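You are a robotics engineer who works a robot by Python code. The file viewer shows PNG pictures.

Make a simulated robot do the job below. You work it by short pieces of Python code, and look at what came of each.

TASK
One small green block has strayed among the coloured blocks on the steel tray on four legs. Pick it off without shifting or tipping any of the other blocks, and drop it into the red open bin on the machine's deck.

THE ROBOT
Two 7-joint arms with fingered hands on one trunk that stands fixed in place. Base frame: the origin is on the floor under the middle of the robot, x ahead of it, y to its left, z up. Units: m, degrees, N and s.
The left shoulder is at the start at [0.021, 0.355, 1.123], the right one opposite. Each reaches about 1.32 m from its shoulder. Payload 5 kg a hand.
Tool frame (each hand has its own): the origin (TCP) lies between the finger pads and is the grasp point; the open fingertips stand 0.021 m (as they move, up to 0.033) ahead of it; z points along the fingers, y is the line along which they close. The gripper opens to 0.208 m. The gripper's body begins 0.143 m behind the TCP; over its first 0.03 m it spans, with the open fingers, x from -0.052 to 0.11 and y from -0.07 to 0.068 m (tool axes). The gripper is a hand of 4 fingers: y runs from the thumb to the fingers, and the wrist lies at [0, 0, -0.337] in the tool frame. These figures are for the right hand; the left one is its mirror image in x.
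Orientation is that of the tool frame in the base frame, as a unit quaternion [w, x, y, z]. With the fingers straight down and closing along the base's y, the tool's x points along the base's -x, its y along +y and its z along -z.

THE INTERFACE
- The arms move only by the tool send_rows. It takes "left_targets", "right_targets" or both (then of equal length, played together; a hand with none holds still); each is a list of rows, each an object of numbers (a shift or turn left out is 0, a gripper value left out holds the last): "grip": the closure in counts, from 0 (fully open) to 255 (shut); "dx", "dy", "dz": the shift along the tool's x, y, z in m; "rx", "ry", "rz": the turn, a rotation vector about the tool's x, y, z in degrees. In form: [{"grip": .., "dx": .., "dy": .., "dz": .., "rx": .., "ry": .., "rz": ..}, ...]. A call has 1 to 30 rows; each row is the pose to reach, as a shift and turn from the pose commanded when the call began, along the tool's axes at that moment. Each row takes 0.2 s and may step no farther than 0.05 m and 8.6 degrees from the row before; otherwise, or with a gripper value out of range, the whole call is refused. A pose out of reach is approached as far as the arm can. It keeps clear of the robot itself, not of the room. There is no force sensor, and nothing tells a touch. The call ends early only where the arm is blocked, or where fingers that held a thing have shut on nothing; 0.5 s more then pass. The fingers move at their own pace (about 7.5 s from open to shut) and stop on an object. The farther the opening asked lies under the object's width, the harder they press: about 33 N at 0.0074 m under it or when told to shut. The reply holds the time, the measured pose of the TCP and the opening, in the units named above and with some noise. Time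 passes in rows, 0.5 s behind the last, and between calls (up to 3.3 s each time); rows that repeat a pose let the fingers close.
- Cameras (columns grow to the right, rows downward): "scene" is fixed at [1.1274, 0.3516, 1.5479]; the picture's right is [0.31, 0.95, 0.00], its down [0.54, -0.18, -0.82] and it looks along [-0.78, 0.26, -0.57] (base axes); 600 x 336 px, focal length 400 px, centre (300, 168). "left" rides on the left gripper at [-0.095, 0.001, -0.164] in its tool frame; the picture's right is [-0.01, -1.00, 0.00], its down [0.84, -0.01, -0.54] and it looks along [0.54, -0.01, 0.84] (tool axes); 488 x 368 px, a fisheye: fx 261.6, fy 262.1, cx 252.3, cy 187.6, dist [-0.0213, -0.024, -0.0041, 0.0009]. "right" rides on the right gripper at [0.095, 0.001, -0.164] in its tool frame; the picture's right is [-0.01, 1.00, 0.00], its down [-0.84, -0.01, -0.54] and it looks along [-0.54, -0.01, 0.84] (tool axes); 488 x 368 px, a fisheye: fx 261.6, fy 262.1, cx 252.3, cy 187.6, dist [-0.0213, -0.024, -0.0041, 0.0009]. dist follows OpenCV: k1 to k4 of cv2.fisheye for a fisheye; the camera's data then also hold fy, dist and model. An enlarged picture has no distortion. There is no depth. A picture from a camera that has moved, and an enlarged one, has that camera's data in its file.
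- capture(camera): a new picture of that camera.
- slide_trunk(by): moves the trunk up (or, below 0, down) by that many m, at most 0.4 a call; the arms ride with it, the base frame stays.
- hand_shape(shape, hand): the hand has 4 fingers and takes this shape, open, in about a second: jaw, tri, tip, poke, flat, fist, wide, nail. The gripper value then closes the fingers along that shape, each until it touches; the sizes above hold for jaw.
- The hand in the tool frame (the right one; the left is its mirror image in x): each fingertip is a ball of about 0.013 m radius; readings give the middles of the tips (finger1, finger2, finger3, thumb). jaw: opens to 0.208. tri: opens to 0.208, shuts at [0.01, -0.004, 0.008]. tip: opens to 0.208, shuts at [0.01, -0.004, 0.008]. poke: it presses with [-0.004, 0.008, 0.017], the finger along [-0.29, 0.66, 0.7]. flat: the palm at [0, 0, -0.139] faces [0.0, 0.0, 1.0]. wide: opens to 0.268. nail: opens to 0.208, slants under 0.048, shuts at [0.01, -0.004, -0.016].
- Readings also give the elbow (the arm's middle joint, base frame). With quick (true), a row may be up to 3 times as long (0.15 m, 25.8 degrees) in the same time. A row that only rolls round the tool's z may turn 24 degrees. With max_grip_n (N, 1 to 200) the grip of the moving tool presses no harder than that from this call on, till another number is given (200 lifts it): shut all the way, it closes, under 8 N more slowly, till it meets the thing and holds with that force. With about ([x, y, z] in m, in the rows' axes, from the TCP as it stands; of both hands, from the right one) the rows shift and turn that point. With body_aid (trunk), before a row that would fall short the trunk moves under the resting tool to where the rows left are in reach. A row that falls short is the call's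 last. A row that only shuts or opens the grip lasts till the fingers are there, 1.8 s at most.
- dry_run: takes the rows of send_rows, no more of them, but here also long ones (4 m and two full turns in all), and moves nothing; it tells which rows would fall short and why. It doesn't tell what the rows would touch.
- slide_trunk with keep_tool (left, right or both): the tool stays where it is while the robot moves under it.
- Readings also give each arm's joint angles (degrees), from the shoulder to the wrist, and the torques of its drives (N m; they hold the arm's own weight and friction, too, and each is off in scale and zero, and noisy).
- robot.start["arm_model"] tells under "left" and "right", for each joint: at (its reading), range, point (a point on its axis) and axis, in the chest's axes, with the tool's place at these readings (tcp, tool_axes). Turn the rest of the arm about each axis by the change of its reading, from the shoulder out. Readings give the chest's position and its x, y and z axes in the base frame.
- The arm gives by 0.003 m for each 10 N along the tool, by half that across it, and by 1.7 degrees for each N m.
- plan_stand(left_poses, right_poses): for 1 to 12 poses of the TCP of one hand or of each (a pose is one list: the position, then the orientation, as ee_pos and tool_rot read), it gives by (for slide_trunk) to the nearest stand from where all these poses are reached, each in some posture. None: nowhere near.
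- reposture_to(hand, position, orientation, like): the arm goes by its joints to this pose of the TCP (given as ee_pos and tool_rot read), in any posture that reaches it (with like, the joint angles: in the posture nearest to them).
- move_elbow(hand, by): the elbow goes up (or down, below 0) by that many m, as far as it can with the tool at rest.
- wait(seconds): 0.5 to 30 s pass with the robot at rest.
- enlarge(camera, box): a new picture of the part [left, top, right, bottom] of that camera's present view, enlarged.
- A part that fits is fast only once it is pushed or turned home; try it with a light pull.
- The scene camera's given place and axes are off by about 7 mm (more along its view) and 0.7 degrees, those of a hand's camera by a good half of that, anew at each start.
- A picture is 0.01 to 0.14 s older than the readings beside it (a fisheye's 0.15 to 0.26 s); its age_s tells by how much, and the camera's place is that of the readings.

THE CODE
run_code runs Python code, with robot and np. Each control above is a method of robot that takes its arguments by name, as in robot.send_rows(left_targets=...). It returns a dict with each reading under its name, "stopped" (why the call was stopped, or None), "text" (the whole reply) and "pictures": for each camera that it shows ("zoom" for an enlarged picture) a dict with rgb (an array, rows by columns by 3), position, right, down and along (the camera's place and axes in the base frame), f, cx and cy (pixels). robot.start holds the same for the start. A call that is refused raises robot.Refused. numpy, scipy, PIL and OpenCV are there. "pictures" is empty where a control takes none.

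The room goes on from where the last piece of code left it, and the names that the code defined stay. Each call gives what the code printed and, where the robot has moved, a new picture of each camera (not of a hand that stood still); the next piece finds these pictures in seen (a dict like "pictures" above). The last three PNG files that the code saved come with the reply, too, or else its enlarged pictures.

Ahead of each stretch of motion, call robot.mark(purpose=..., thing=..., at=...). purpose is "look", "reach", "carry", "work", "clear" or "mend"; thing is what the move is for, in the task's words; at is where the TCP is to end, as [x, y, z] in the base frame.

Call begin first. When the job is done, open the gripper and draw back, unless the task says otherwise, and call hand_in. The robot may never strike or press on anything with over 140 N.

Request:
begin()

```text
The code runs in /workdir/runs/start0.
clock: 0.0
left_ee_pos: [0.1956, 0.5365, 1.2565]
left_tool_rot: [0.0, -0.416, 0.91, 0.0]
left_grip_width: 0.2078
left_shape: jaw
left_fingertips: [[-0.0292, 0.1171, 0.0079], [0.0291, 0.1168, 0.0085], [0.0298, -0.1171, 0.0077], [-0.0288, -0.1172, 0.0078]]
left_joint angles: [41.6, 124.8, 11.7, 123.0, -31.0, 114.5, -4.2]
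left_joint torques: [-2.76, 24.66, 13.11, -12.24, 0.01, 0.13, 0.09]
left_elbow: [-0.1484, 0.7674, 1.3695]
right_ee_pos: [0.399, 0.2434, 1.2085]
right_tool_rot: [0.0, -0.416, 0.909, 0.0]
right_grip_width: 0.208
right_shape: jaw
right_fingertips: [[0.0292, 0.1161, 0.0092], [-0.0288, 0.1162, 0.0095], [-0.0284, -0.116, 0.0093], [0.0297, -0.1171, 0.0077]]
right_joint angles: [123.1, -13.3, -71.8, 74.7, -60.6, 106.1, 138.4]
right_joint torques: [42.53, 15.33, 20.28, -13.86, -0.25, 0.59, 0.26]
right_elbow: [0.425, -0.2038, 1.3973]
trunk travel left (down, up): [-0.501, 0.12]
chest position: [0.0021, -0.0007, 1.123]
chest axes: [[1.0, 0.0, -0.0047], [0.0, 1.0, 0.0], [0.0047, 0.0, 1.0]]
at 0 s; pictures: scene, right, left
```

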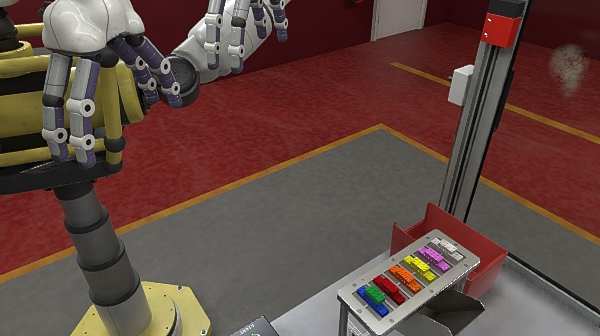

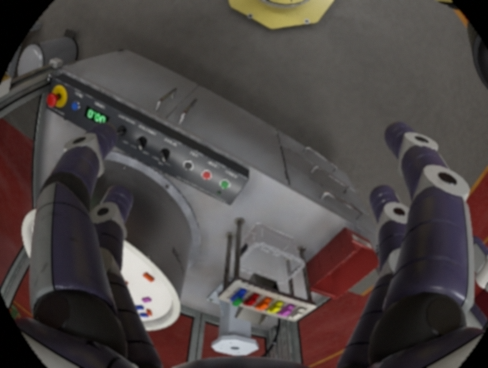

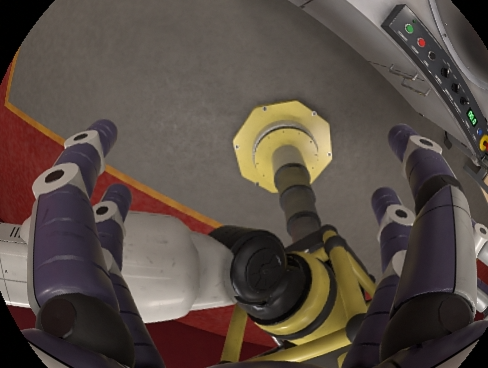

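```python
from PIL import Image
print(robot.start.keys())
print(robot.start['arm_model'])
for k,v in robot.start['pictures'].items():
    print(k,{a:b for a,b in v.items() if a!='rgb'})
z1=robot.enlarge(camera='scene',box=[320,190,520,336])['pictures']['zoom']
z2=robot.enlarge(camera='scene',box=[340,260,440,330])['pictures']['zoom']
z3=robot.enlarge(camera='right',box=[200,240,340,345])['pictures']['zoom']
for z in (z1,z2,z3):print(z['rgb'].shape,{a:b for a,b in z.items() if a!='rgb'})
```

```text
dict_keys(['stopped', 'text', 'clock', 'left_ee_pos', 'left_tool_rot', 'left_grip_width', 'left_shape', 'left_fingertips', 'left_joint angles', 'left_joint torques', 'left_elbow', 'right_ee_pos', 'right_tool_rot', 'right_grip_width', 'right_shape', 'right_fingertips', 'right_joint angles', 'right_joint torques', 'right_elbow', 'trunk travel left (down, up)', 'chest position', 'chest axes', 'pictures', 'arm_model'])
{'left': {'at': [41.64, 124.82, 11.73, 123.0, -31.0, 114.48, -4.17], 'range': [[-66.0, 170.0], [-23.0, 147.0], [-147.0, 147.0], [2.0, 144.0], [-164.0, 164.0], [-115.0, 115.0], [-172.0, 172.0]], 'point': [[0.02, 0.2686, 0.0], [0.02, 0.3553, 0.0], [-0.038, 0.4808, 0.0652], [-0.1503, 0.7694, 0.2463], [-0.04, 0.7106, 0.3382], [0.1926, 0.5365, 0.4718], [0.1929, 0.5365, 0.4168]], 'axis': [[0.0, -1.0, 0.0], [0.7474, 0.0, 0.6644], [0.3794, -0.8209, -0.4268], [0.686, 0.5591, -0.4656], [-0.7273, 0.5445, -0.4178], [0.5983, 0.8013, 0.0028], [-0.0047, 0.0, 1.0]], 'slides': [False, False, False, False, False, False, False], 'tcp': [0.1942, 0.5365, 0.1347], 'tool_axes': [[-0.6549, -0.7557, -0.003], [-0.7557, 0.6549, -0.0036], [0.0047, 0.0, -1.0]]}, 'right': {'at': [123.12, -13.35, -71.81, 74.69, -60.64, 106.11, 138.4], 'range': [[-66.0, 170.0], [-23.0, 147.0], [-147.0, 147.0], [2.0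, 144.0], [-164.0, 164.0], [-115.0, 115.0], [-172.0, 172.0]], 'point': [[0.02, -0.2686, 0.0], [0.02, -0.3553, 0.0], [0.1446, -0.32, 0.0813], [0.4222, -0.2033, 0.2761], [0.4358, -0.0607, 0.3355], [0.3953, 0.244, 0.4241], [0.3956, 0.244, 0.3691]], 'axis': [[0.0, -1.0, 0.0], [0.5463, 0.0, -0.8376], [0.815, 0.2308, 0.5315], [-0.4587, -0.3037, 0.8351], [-0.1265, 0.9525, 0.2769], [-0.9915, -0.1303, -0.0047], [0.0048, 0.0, -1.0]], 'slides': [False, False, False, False, False, False, False], 'tcp': [0.397, 0.244, 0.0869], 'tool_axes': [[-0.6549, -0.7557, -0.0032], [-0.7557, 0.6549, -0.0036], [0.0048, 0.0, -1.0]]}}
scene {'position': array([1.1274, 0.3516, 1.5479]), 'right': array([0.3112, 0.9503, 0.    ]), 'down': array([ 0.5403, -0.1769, -0.8227]), 'along': array([-0.7818,  0.256 , -0.5685]), 'f': 399.8, 'cx': 300.0, 'cy': 168.0, 'age_s': 0.082}
right {'position': array([0.336 , 0.1722, 1.3722]), 'right': array([-7.461e-01,  6.660e-01, -3.000e-04]), 'down': array([0.5613, 0.6291, 0.5377]), 'along': array([ 0.3583,  0.401 , -0.8431]), 'f': 261.6, 'cx': 252.3, 'cy': 187.6, 'fy': 262.1, 'dist': array([-0.0213, -0.024 , -0.0041,  0.0009]), 'model': 'fisheye', 'age_s': 0.256}
left {'position': array([0.2562, 0.6081, 1.4214]), 'right': array([ 0.7645, -0.6446, -0.0017]), 'down': array([-0.5419, -0.644 ,  0.5401]), 'along': array([-0.3493, -0.4119, -0.8416]), 'f': 261.6, 'cx': 252.3, 'cy': 187.6, 'fy': 262.1, 'dist': array([-0.0213, -0.024 , -0.0041,  0.0009]), 'model': 'fisheye', 'age_s': 0.231}
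(336, 600, 3) {'position': array([1.1274, 0.3516, 1.5479]), 'right': array([0.3112, 0.9503, 0.    ]), 'down': array([ 0.5403, -0.1769, -0.8227]), 'along': array([-0.7818,  0.256 , -0.5685]), 'f': 920.2, 'cx': 23.8, 'cy': -50.6, 'age_s': 0.082}
(336, 600, 3) {'position': array([1.1274, 0.3516, 1.5479]), 'right': array([0.3112, 0.9503, 0.    ]), 'down': array([ 0.5403, -0.1769, -0.8227]), 'along': array([-0.7818,  0.256 , -0.5685]), 'f': 1919.2, 'cx': -132.0, 'cy': -441.6, 'age_s': 0.082}
(488, 488, 3) {'position': array([0.336 , 0.1722, 1.3722]), 'right': array([-7.461e-01,  6.660e-01, -3.000e-04]), 'down': array([0.5613, 0.6291, 0.5377]), 'along': array([ 0.3583,  0.401 , -0.8431]), 'f': 755.5, 'cx': 177.9, 'cy': -110.3, 'age_s': 0.256}
at 0 s; pictures: 002_zoom.png, 003_zoom.png, 004_zoom.png
```

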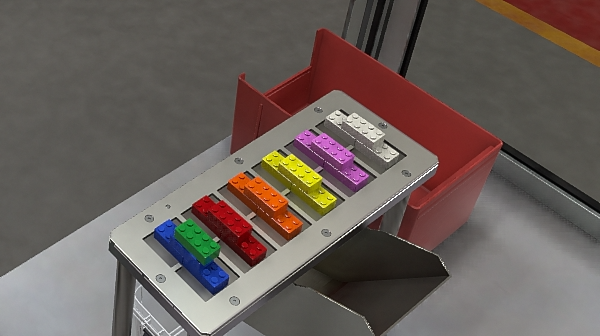

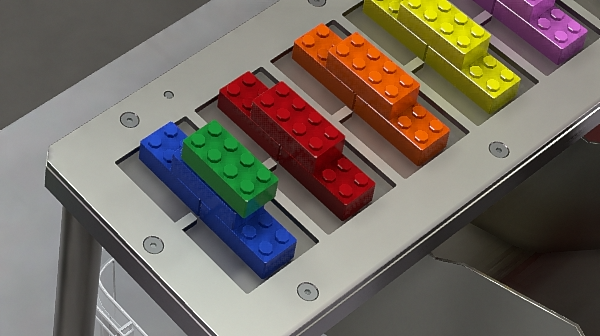

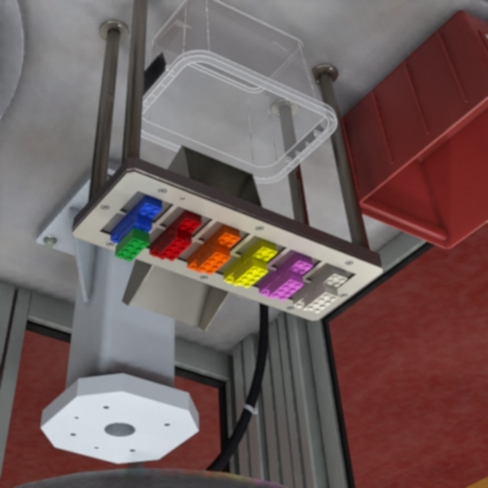

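```python
zs=robot.enlarge(camera='scene',box=[345,275,405,320])['pictures']['zoom']
zr=robot.enlarge(camera='right',box=[220,280,262,315])['pictures']['zoom']
for z in (zs,zr):print(z['rgb'].shape,{a:b for a,b in z.items() if a!='rgb'})
def sv(z,name,s=2):
    im=Image.fromarray(z['rgb']); im.resize((im.width*s,im.height*s),Image.LANCZOS).save(name)
sv(zs,'a.png');sv(zr,'b.png')
```

```text
(336, 600, 3) {'position': array([1.1274, 0.3516, 1.5479]), 'right': array([0.3112, 0.9503, 0.    ]), 'down': array([ 0.5403, -0.1769, -0.8227]), 'along': array([-0.7818,  0.256 , -0.5685]), 'f': 2985.5, 'cx': -260.0, 'cy': -798.9, 'age_s': 0.082}
(488, 488, 3) {'position': array([0.336 , 0.1722, 1.3722]), 'right': array([-7.461e-01,  6.660e-01, -3.000e-04]), 'down': array([0.5613, 0.6291, 0.5377]), 'along': array([ 0.3583,  0.401 , -0.8431]), 'f': 1820.5, 'cx': 330.5, 'cy': -579.6, 'age_s': 0.256}
at 0 s; pictures: a.png, b.png
```

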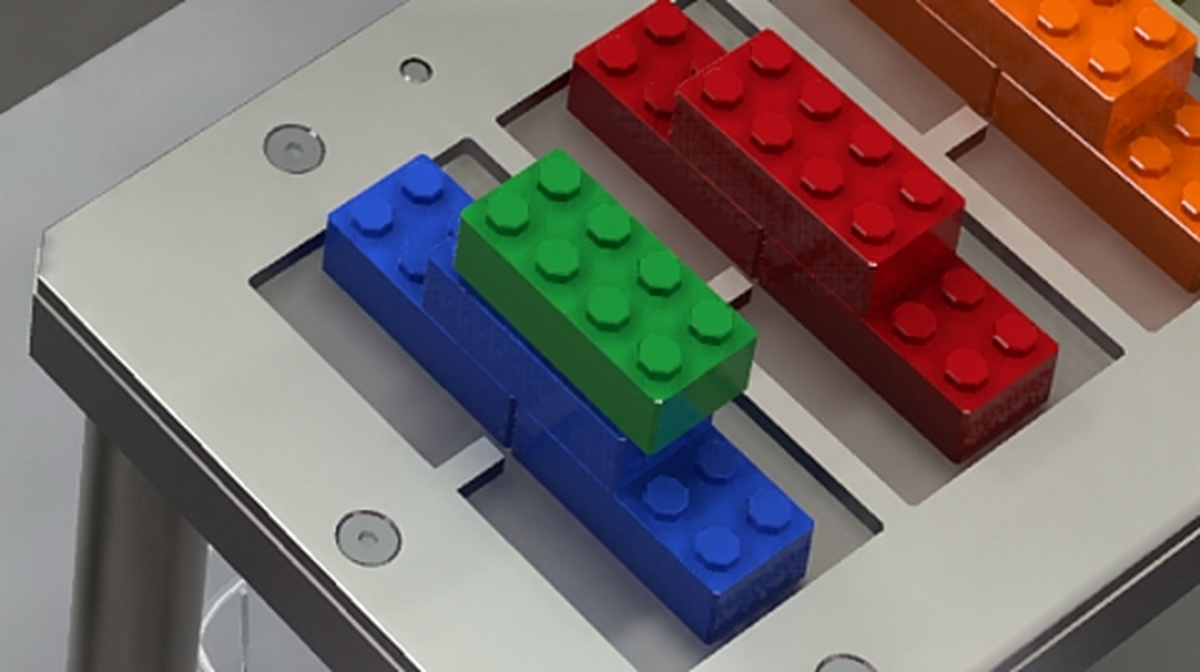

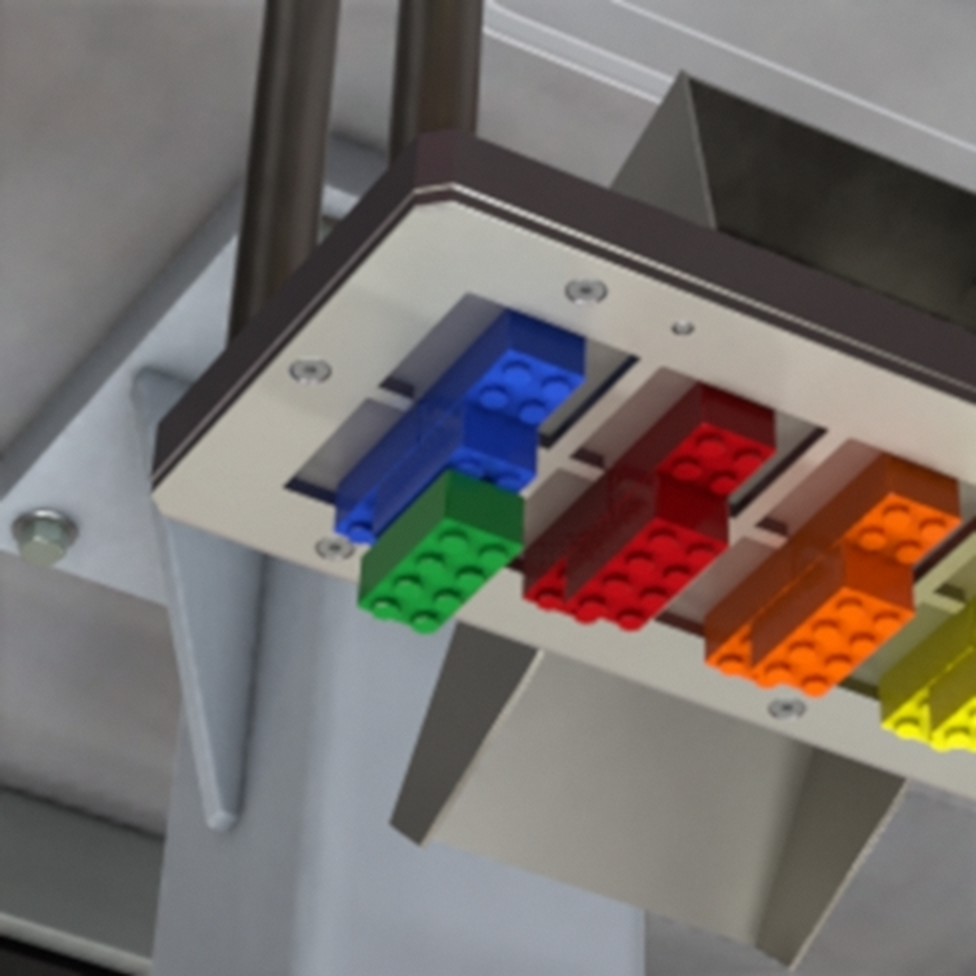

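```python
def ray(z,u,v,s=1):
    u=(u+0.5)/s-0.5; v=(v+0.5)/s-0.5
    d=z['along']+z['right']*(u-z['cx'])/z['f']+z['down']*(v-z['cy'])/z['f']
    return np.array(z['position']),d/np.linalg.norm(d)
def tri(*rays):
    A=np.zeros((3,3));b=np.zeros(3)
    for p,d in rays:
        M=np.eye(3)-np.outer(d,d);A+=M;b+=M@p
    x=np.linalg.solve(A,b)
    return x,[float(np.linalg.norm(np.cross(x-p,d))) for p,d in rays]
def onz(r,z):
    p,d=r;return p+d*(z-p[2])/d[2]
np.set_printoptions(precision=4,suppress=True)
pairs={'screw1':((294,148),(586,291)),'screw2':((368,537),(310,371)),'hole':((416,69),(682,327)),
's1':((507,212),(459,542)),'s2':((559,176),(494,555)),'s7':((660,355),(384,610)),'s8':((711,319),(424,622)),
'gB':((461,209),(443,510)),'gA':((557,148),(524,536)),'gC':((657,402),(359,603)),
'blue low':((329,214),(506,349)),'blue low2':((421,154),(585,378)),'redtop':((768,29),(728,540))}
for k,(a,b) in pairs.items():
    print(k,*tri(ray(zs,*a,2),ray(zr,*b,2)))
pairs={'scr far near':((318,109),(349,262)),'scr far end':((383,125),(341,294)),'scr mid near':((238,160),(259,228)),'scr mid far':((326,232),(204,277)),'scr1':((149,217),(162,190))}
for k,(a,b) in pairs.items():
    print(k,*tri(ray(z1,*a),ray(z3,*b)))
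zb=robot.enlarge(camera='right',box=[280,205,400,315])['pictures']['zoom']
zb2=robot.enlarge(camera='scene',box=[375,190,525,310])['pictures']['zoom']
zw=robot.enlarge(camera='right',box=[110,130,390,365])['pictures']['zoom']
sv(zb,'a.png');sv(zb2,'b.png');sv(zw,'c.png')
```

```text
screw1 [0.7169 0.5842 0.9722] [0.004853930152090114, 0.004853930152090087]
screw2 [0.7689 0.5688 0.9725] [0.0055926180360916285, 0.005592618036091632]
hole [0.7109 0.6029 0.9724] [0.004908336694214953, 0.004908336694214941]
s1 [0.7529 0.5914 1.0008] [0.004692626888127588, 0.004692626888127665]
s2 [0.7508 0.5986 1.0012] [0.005154290939265557, 0.0051542909392654195]
s7 [0.7762 0.5977 1.0015] [0.0054569072387256915, 0.005456907238725605]
s8 [0.7737 0.6052 1.0014] [0.00548045656671095, 0.005480456566710946]
gB [0.7506 0.5862 0.9993] [0.005891023315423983, 0.005891023315423916]
gA [0.7457 0.6009 0.9988] [0.005397600653664594, 0.005397600653664323]
gC [0.7803 0.5954 0.9995] [0.005476472178532646, 0.005476472178532482]
blue low [0.732  0.5807 0.9789] [0.005422413099689474, 0.005422413099689676]
blue low2 [0.7271 0.5953 0.9789] [0.004809036856135848, 0.004809036856135855]
redtop [0.7306 0.6374 0.9886] [0.005124439041777683, 0.005124439041777994]
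scr far near [0.6574 0.7723 0.975 ] [0.004737412760495097, 0.0047374127604948146]
scr far end [0.6932 0.8119 0.9759] [0.006073765427272767, 0.006073765427273029]
scr mid near [0.6871 0.6776 0.9742] [0.004696947997940131, 0.004696947997939995]
scr mid far [0.7727 0.7039 0.9747] [0.005674771296222141, 0.005674771296222226]
scr1 [0.7163 0.5839 0.9726] [0.005407101595579643, 0.00540710159557938]
at 0 s; pictures: a.png, b.png, c.png
```

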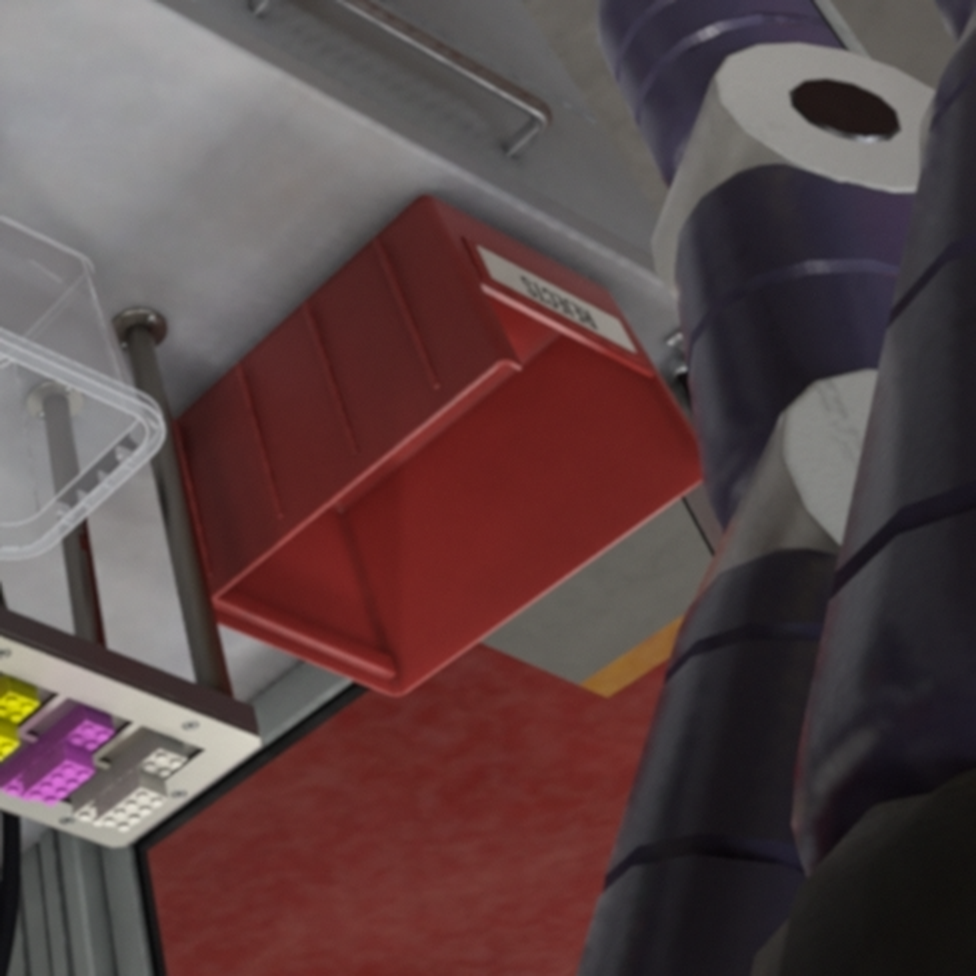

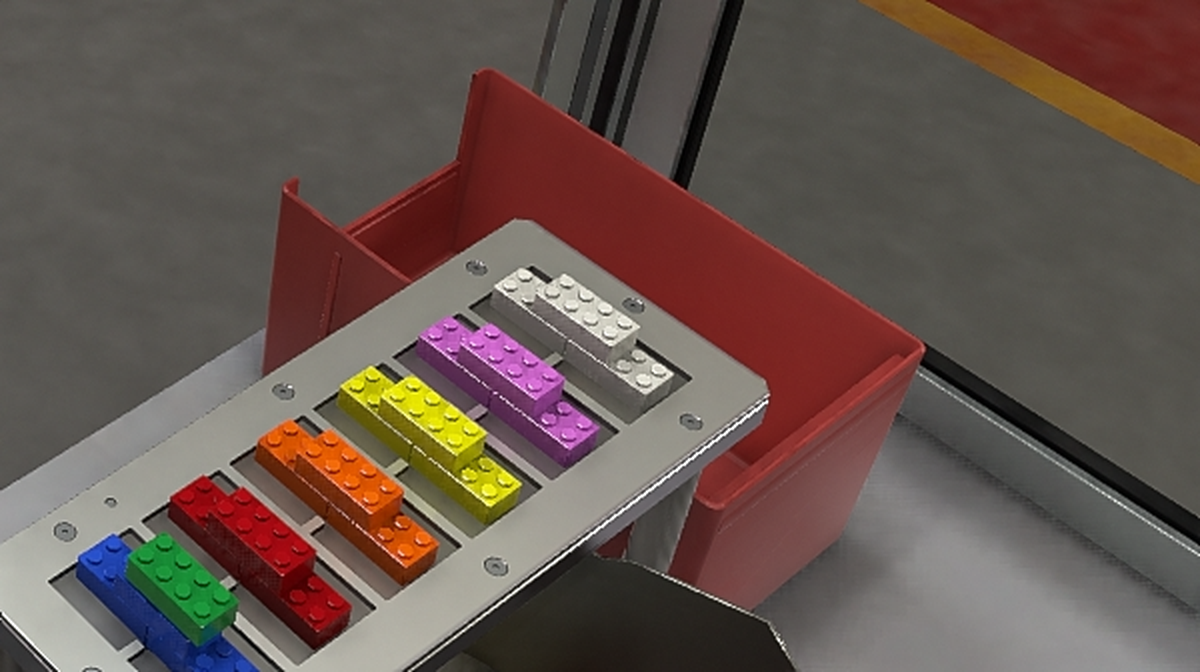

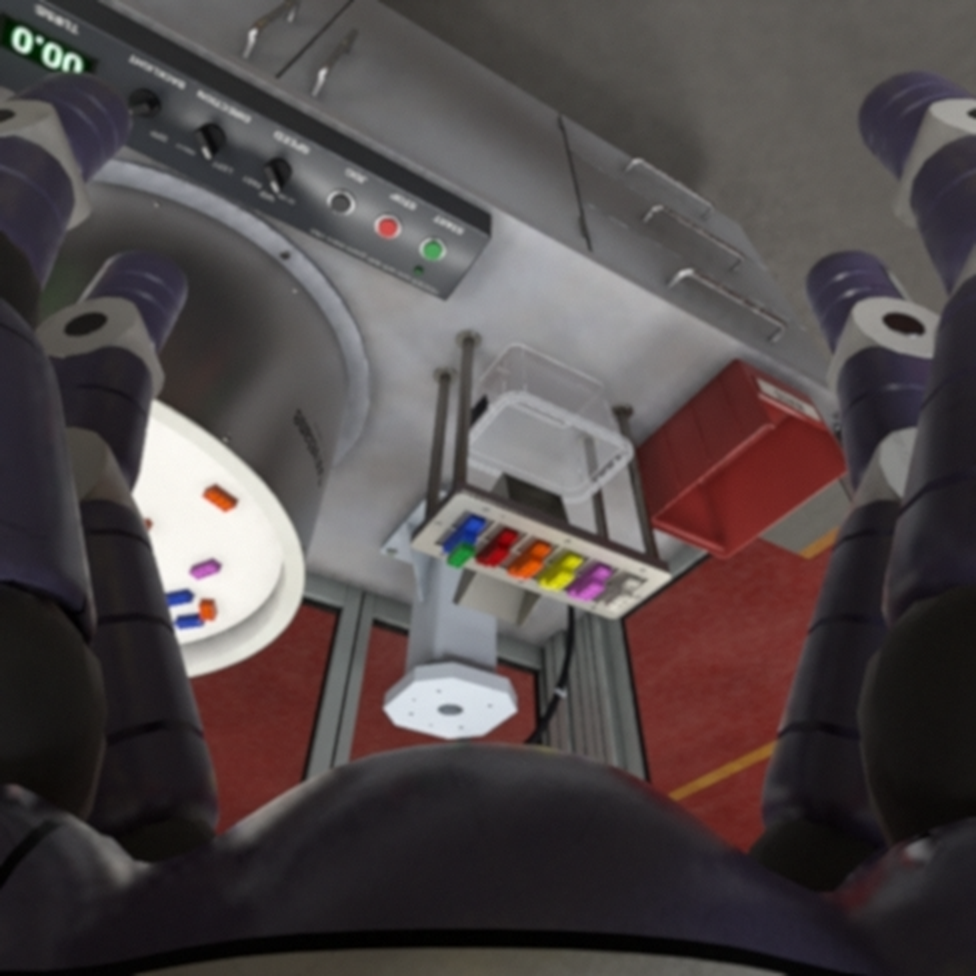

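```python
pairs={'bin front near':((289,184),(512,366)),'bin back near':((712,508),(217,600)),'bin back far':((922,346),(400,694))}
for k,(a,b) in pairs.items():
    print(k,*tri(ray(zb2,*a,2),ray(zb,*b,2)))
print(onz(ray(zb2,481,71,2),0.85))
zp=robot.enlarge(camera='scene',box=[400,0,600,230])['pictures']['zoom']
sv(zp,'a.png')
zh=robot.enlarge(camera='scene',box=[20,0,320,170])['pictures']['zoom']
sv(zh,'b.png')
sv(robot.start['pictures']['right'],'c.png')
```

```text
bin front near [0.4769 0.8182 0.8467] [0.00254992378315399, 0.0025499237831539756]
bin back near [0.6892 0.8879 0.8382] [0.003986733087957519, 0.003986733087957134]
bin back far [0.6537 1.0154 0.8496] [0.005622227817711785, 0.0056222278177115005]
[0.4347 0.9478 0.85  ]
at 0 s; pictures: a.png, b.png, c.png
```

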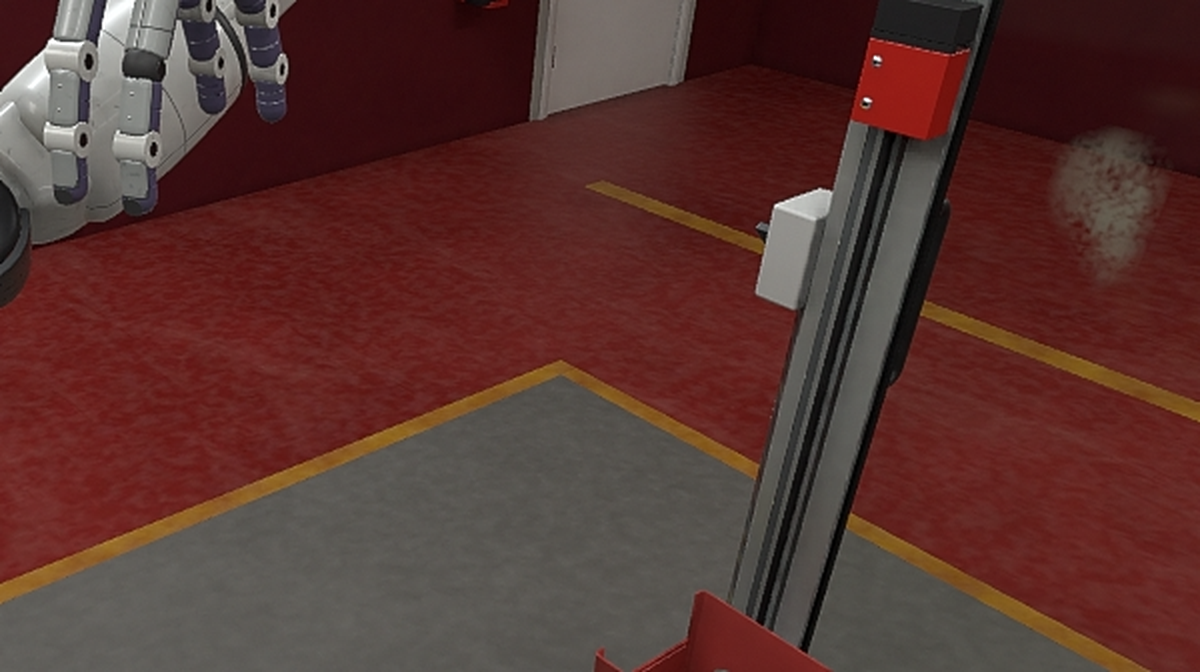

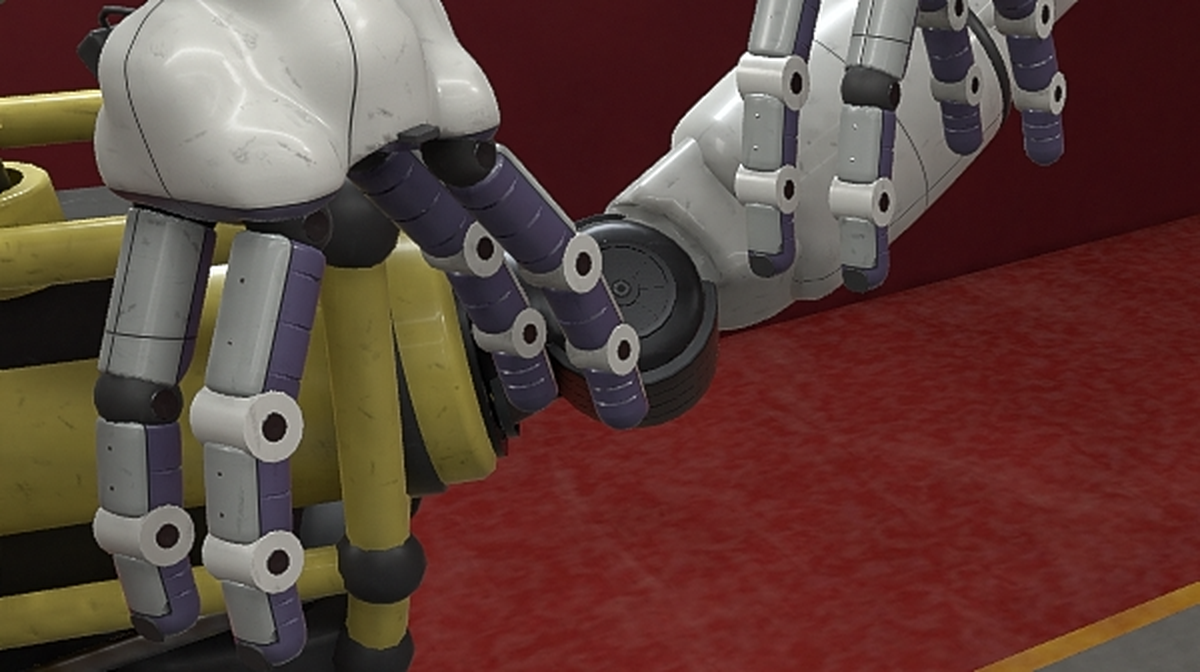

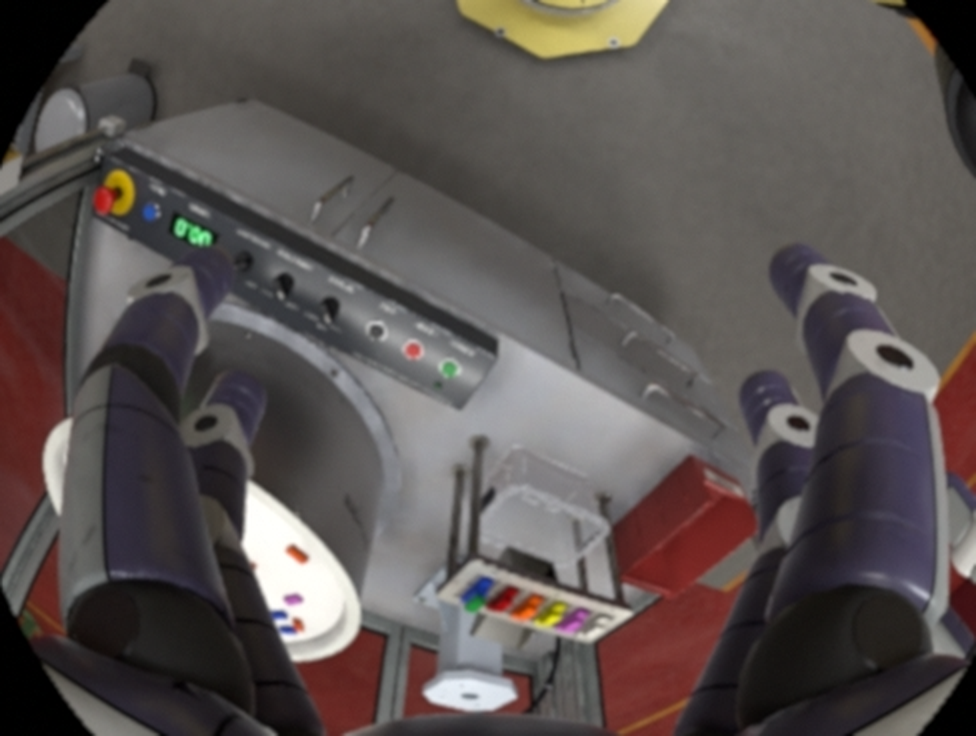

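```python
za=robot.enlarge(camera='scene',box=[35,120,115,170])['pictures']['zoom']
sv(za,'a.png')
zc=robot.enlarge(camera='scene',box=[125,65,205,115])['pictures']['zoom']
sv(zc,'b.png')
zd=robot.enlarge(camera='left',box=[375,110,455,190])['pictures']['zoom']
sv(zd,'c.png')
```

```text
at 0 s; pictures: a.png, b.png, c.png
```

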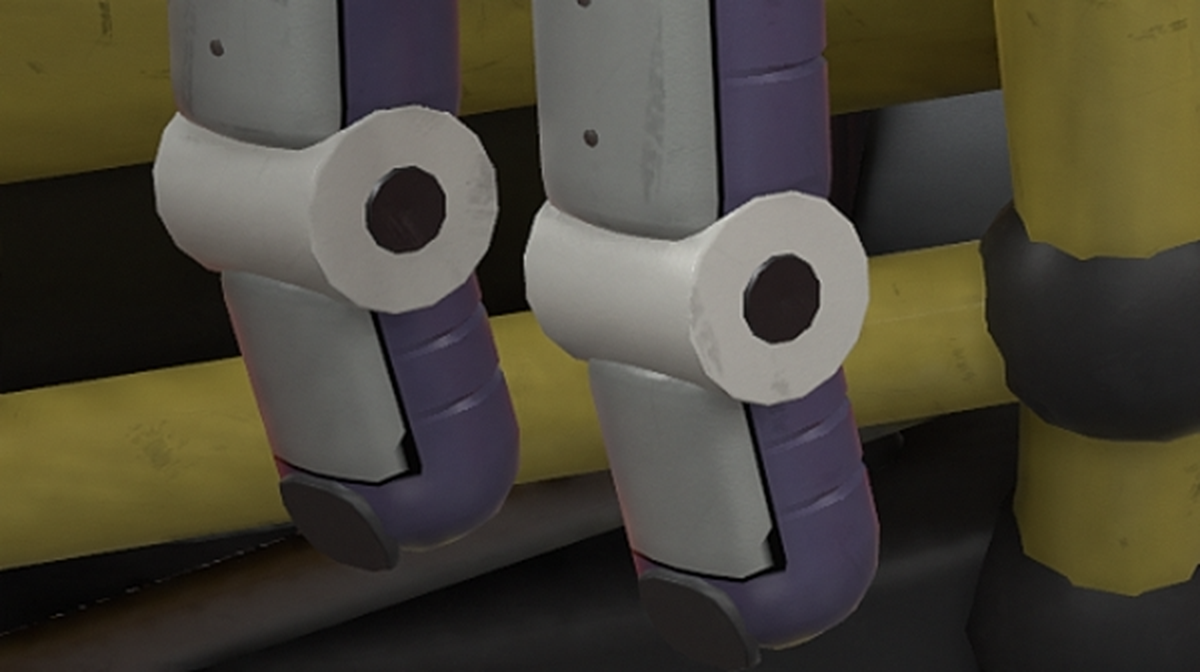

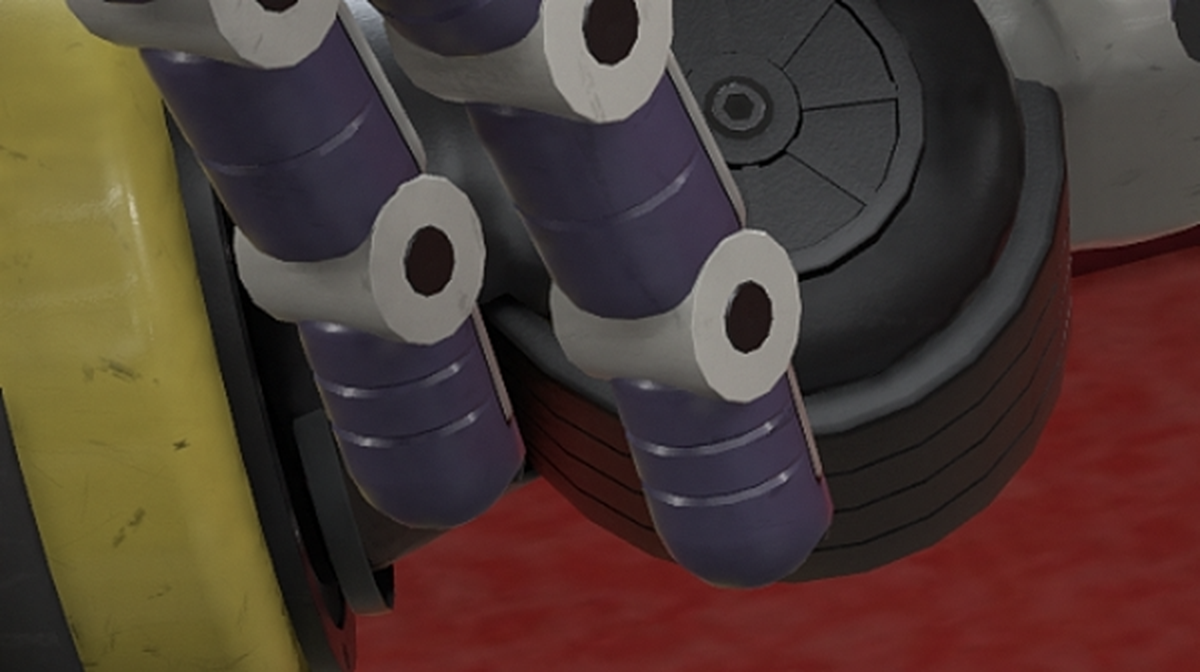

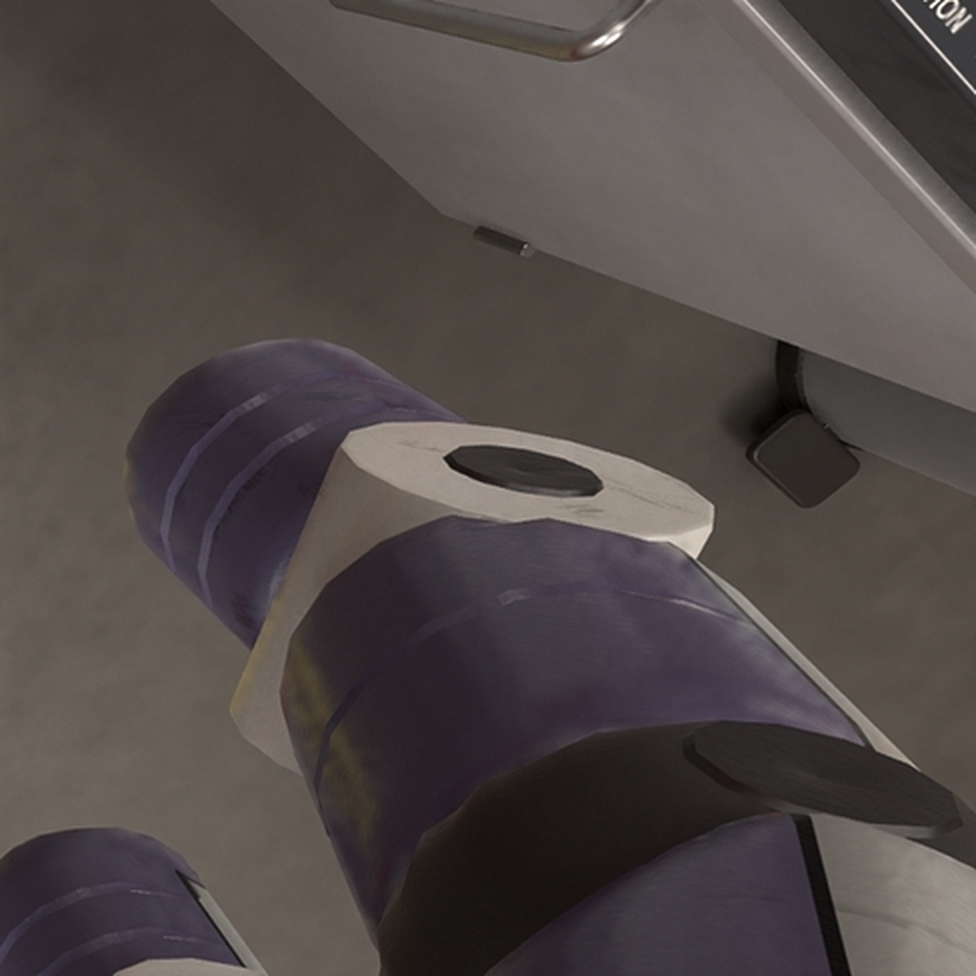

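```python
from scipy.spatial.transform import Rotation as R
from scipy.optimize import least_squares
def proj(z,P,s=1):
    d=np.atleast_2d(P)-z['position']
    w=d@z['along']
    u=z['cx']+z['f']*(d@z['right'])/w; v=z['cy']+z['f']*(d@z['down'])/w
    return np.c_[(u+.5)*s-.5,(v+.5)*s-.5]
yaw=np.radians(17.5);U=np.array([np.cos(yaw),np.sin(yaw),0]);V=np.array([-np.sin(yaw),np.cos(yaw),0]);Z=np.array([0,0,1.])
def uv(p):return np.array([p@U,p@V,p[2]])
z0=0.9785
pts={'blue low near -v':((329,214),z0),'blue low near +v':((421,154),z0),'blue low far -v':((716,596),z0),'blue low far +v':((814,522),z0),
'blue mid near -v':((428,258),z0+.0096),'blue mid far -v':((623,440),z0+.0096),
'g near -v':((461,209),z0+.0209),'g near +v':((557,148),z0+.0209),'g far -v':((657,402),z0+.0209),'g far +v':((757,332),z0+.0209),
'red top near -v':((677,88),z0+.0096),'red top near +v':((768,29),z0+.0096),'red top far -v':((874,267),z0+.0096),'red top far +v':((966,201),z0+.0096),
'red low near -v':((574,54),z0),'red low far -v':((965,413),z0),'red low far +v':((1058,345),z0)}
for k,(a,h) in pts.items():print(k,uv(onz(ray(zs,*a,2),h))*1000)
# post: plane through scene camera
for nm,a in {'post left low':(730,595),'post right low':(808,650),'post left high':(850,122),'post right high':(975,100),'red box left':(853,120),'red box front':(935,140),'white box':(757,293)}.items():
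    r=ray(zp,*a,2)
    print(nm,[uv(r[0]+r[1]*(vv-r[0]@V)/(r[1]@V)) for vv in (0.80,0.84,0.88)])
print('wall foot',[uv(onz(ray(zb2,*a,2),h)) for a in [(900,415),(1200,620)] for h in (0.71,0.72,0.73)])
print('bin foot',[uv(onz(ray(zb2,838,540,2),h)) for h in (0.71,0.72,0.73)])
print('deck edge',[uv(onz(ray(zb2,*a,2),0.72)) for a in [(0,490),(262,330)]])
for p in ([0.4769,0.8182,0.8467],[0.6892,0.8879,0.8382],[0.6537,1.0154,0.8496],[0.4347,0.9478,0.85]):print(uv(np.array(p)))
```

```text
blue low near -v [870.7449 340.3402 978.5   ]
blue low near +v [870.6245 354.9973 978.5   ]
blue low far -v [933.5213 340.136  978.5   ]
blue low far +v [933.1268 355.7525 978.5   ]
blue mid near -v [887.0923 339.5474 988.1   ]
blue mid far -v [917.596  340.2542 988.1   ]
g near -v [890.2616 340.2347 999.4   ]
g near +v [890.3912 354.9615 999.4   ]
g far -v [921.5558 339.7795 999.4   ]
g far +v [921.4098 355.2509 999.4   ]
red top near -v [886.2825 379.8756 988.1   ]
red top near +v [886.306  394.8696 988.1   ]
red top far -v [917.5191 379.8671 988.1   ]
red top far +v [917.2371 395.2386 988.1   ]
red low near -v [870.395  380.0699 978.5   ]
red low far -v [932.9653 380.0505 978.5   ]
red low far +v [932.7818 395.5397 978.5   ]
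post left low [array([0.7145, 0.8   , 0.8439]), array([0.6912, 0.84  , 0.8089]), array([0.668 , 0.88  , 0.7738])]
post right low [array([0.8011, 0.8   , 0.8388]), array([0.7822, 0.84  , 0.8035]), array([0.7633, 0.88  , 0.7683])]
post left high [array([0.7136, 0.8   , 1.287 ]), array([0.6904, 0.84  , 1.274 ]), array([0.6671, 0.88  , 1.261 ])]
post right high [array([0.7967, 0.8   , 1.3222]), array([0.7776, 0.84  , 1.311 ]), array([0.7585, 0.88  , 1.2998])]
red box left [array([0.7155, 0.8   , 1.2889]), array([0.6924, 0.84  , 1.276 ]), array([0.6692, 0.88  , 1.2631])]
red box front [array([0.7784, 0.8   , 1.2909]), array([0.7584, 0.84  , 1.2781]), array([0.7383, 0.88  , 1.2653])]
white box [array([0.6709, 0.8   , 1.136 ]), array([0.6455, 0.84  , 1.1155]), array([0.6201, 0.88  , 1.095 ])]
wall foot [array([0.8953, 0.8859, 0.71  ]), array([0.8987, 0.8753, 0.72  ]), array([0.9021, 0.8647, 0.73  ]), array([1.0407, 0.8845, 0.71  ]), array([1.0424, 0.8739, 0.72  ]), array([1.0441, 0.8633, 0.73  ])]
bin foot [array([0.9214, 0.7933, 0.71  ]), array([0.9245, 0.7838, 0.72  ]), array([0.9276, 0.7743, 0.73  ])]
deck edge [array([0.6804, 0.4924, 0.72  ]), array([0.6799, 0.6659, 0.72  ])]
[0.7009 0.6369 0.8467]
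[0.9243 0.6396 0.8382]
[0.9288 0.7718 0.8496]
[0.6996 0.7732 0.85  ]
at 0 s; pictures: none, as the robot has not moved
```

```python
from PIL import ImageDraw
def Rq(q):return R.from_quat([q[1],q[2],q[3],q[0]])
S=robot.start
Rr=Rq(S['right_tool_rot']);pr=np.array(S['right_ee_pos'])
zn=robot.enlarge(camera='scene',box=[68,135,108,170])['pictures']['zoom']
T=pr+Rr.apply([0.029,-0.117,0.008]);T3=pr+Rr.apply([-0.029,-0.117,0.008])
print(proj(zn,T,3),proj(zn,T3,3),zn['f'])
im=Image.fromarray((255*(zn['rgb']/255.)**0.6).astype('uint8'));im=im.resize((1800,1008),Image.LANCZOS)
def sphere_outline(z,C,r,s):
    d=C-z['position'];L=np.linalg.norm(d);d=d/L
    a=np.cross(d,[0.1,0.2,1]);a/=np.linalg.norm(a);b=np.cross(d,a)
    t=np.linspace(0,2*np.pi,60)
    rr=r*np.sqrt(1-(r/L)**2)
    return proj(z,C-d*r*r/L+rr*(np.outer(np.cos(t),a)+np.outer(np.sin(t),b)),s)
dr=ImageDraw.Draw(im)
dr.line([tuple(p) for p in sphere_outline(zn,T3,0.013,3)],fill='yellow')
im.crop((400,0,1400,1008)).save('a.png')
```

```text
[[  0.0403 364.9038]] [[759.8659 576.473 ]] 3838.4
at 0 s; pictures: a.png
```

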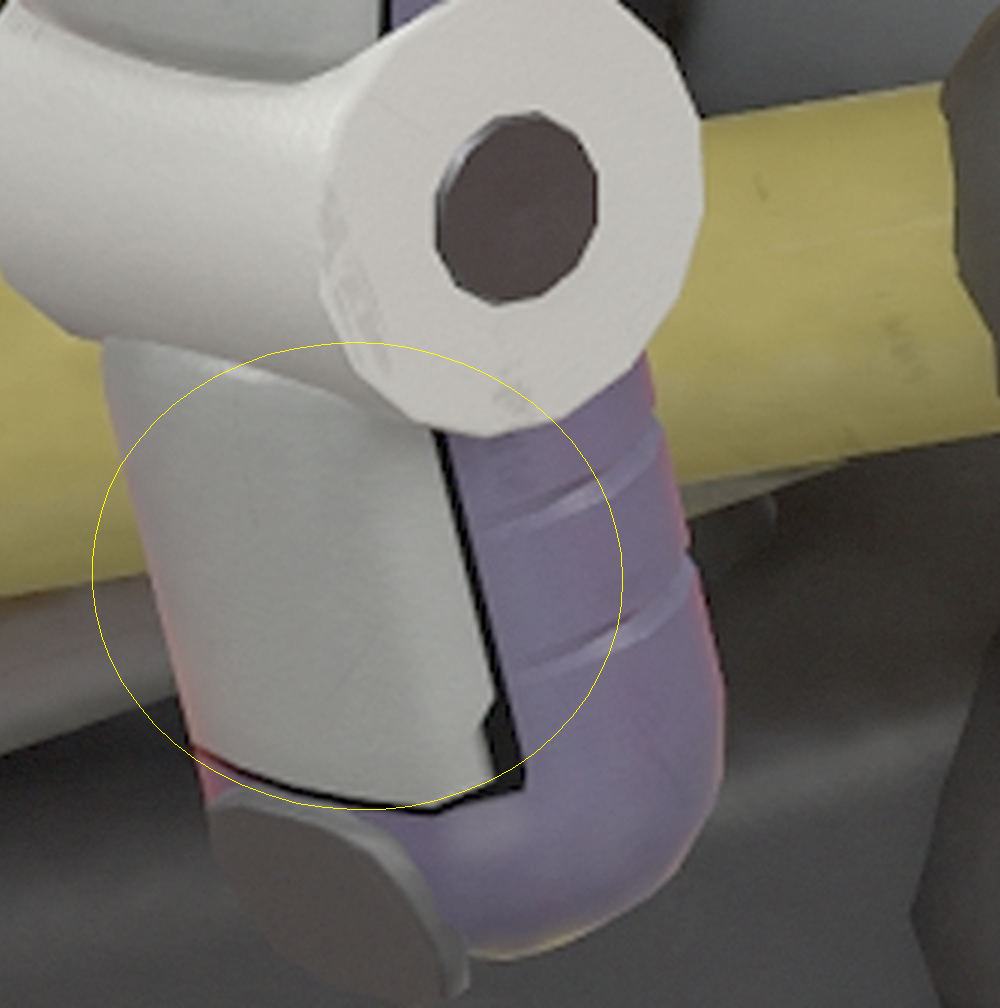

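```python
zn=robot.enlarge(camera='scene',box=[45,140,105,175])['pictures']['zoom']
def svg(z,name,s=2,g=0.6):
    im=Image.fromarray((255*(z['rgb']/255.)**g).astype('uint8'));im.resize((im.width*s,im.height*s),Image.LANCZOS).save(name)
svg(zn,'a.png',2)
zl=robot.enlarge(camera='scene',box=[197,48,257,82])['pictures']['zoom']
svg(zl,'b.png',2)
zl2=robot.enlarge(camera='scene',box=[240,16,300,50])['pictures']['zoom']
svg(zl2,'c.png',2)
Rl=Rq(S['left_tool_rot']);pl=np.array(S['left_ee_pos'])
for z,p,Rm,tips in ((zn,pr,Rr,S['right_fingertips'][2:]),(zc,pr,Rr,S['right_fingertips'][:2]),(zl,pl,Rl,S['left_fingertips'][2:]),(zl2,pl,Rl,S['left_fingertips'][:2])):
    for t in tips:
        C=p+Rm.apply(t);o=sphere_outline(z,C,0.013,2)
        print(t,proj(z,C,2),o.min(0),o.max(0))
```

```text
[-0.0284, -0.116, 0.0093] [[764.9422 293.7411]] [586.9409 138.3068] [939.7816 448.9029]
[0.0297, -0.1171, 0.0077] [[241.323  143.0397]] [62.306 -8.582] [416.6005 294.4114]
[0.0292, 0.1161, 0.0092] [[414.6935 390.6441]] [325.2937 305.6182] [503.2424 475.2441]
[-0.0288, 0.1162, 0.0095] [[721.6448 453.3201]] [631.8144 366.594 ] [810.576  539.6512]
[0.0298, -0.1171, 0.0077] [[337.7967 226.8473]] [216.2038 103.5185] [458.7131 349.1514]
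[-0.0288, -0.1172, 0.0078] [[803.6753 300.9296]] [680.7732 175.273 ] [925.9864 425.7132]
[-0.0292, 0.1171, 0.0079] [[869.2006 346.868 ]] [768.9619 240.767 ] [969.411  452.0976]
[0.0291, 0.1168, 0.0085] [[467.1815 302.3098]] [368.2666 197.9735] [565.8036 405.8736]
at 0 s; pictures: a.png, b.png, c.png
```

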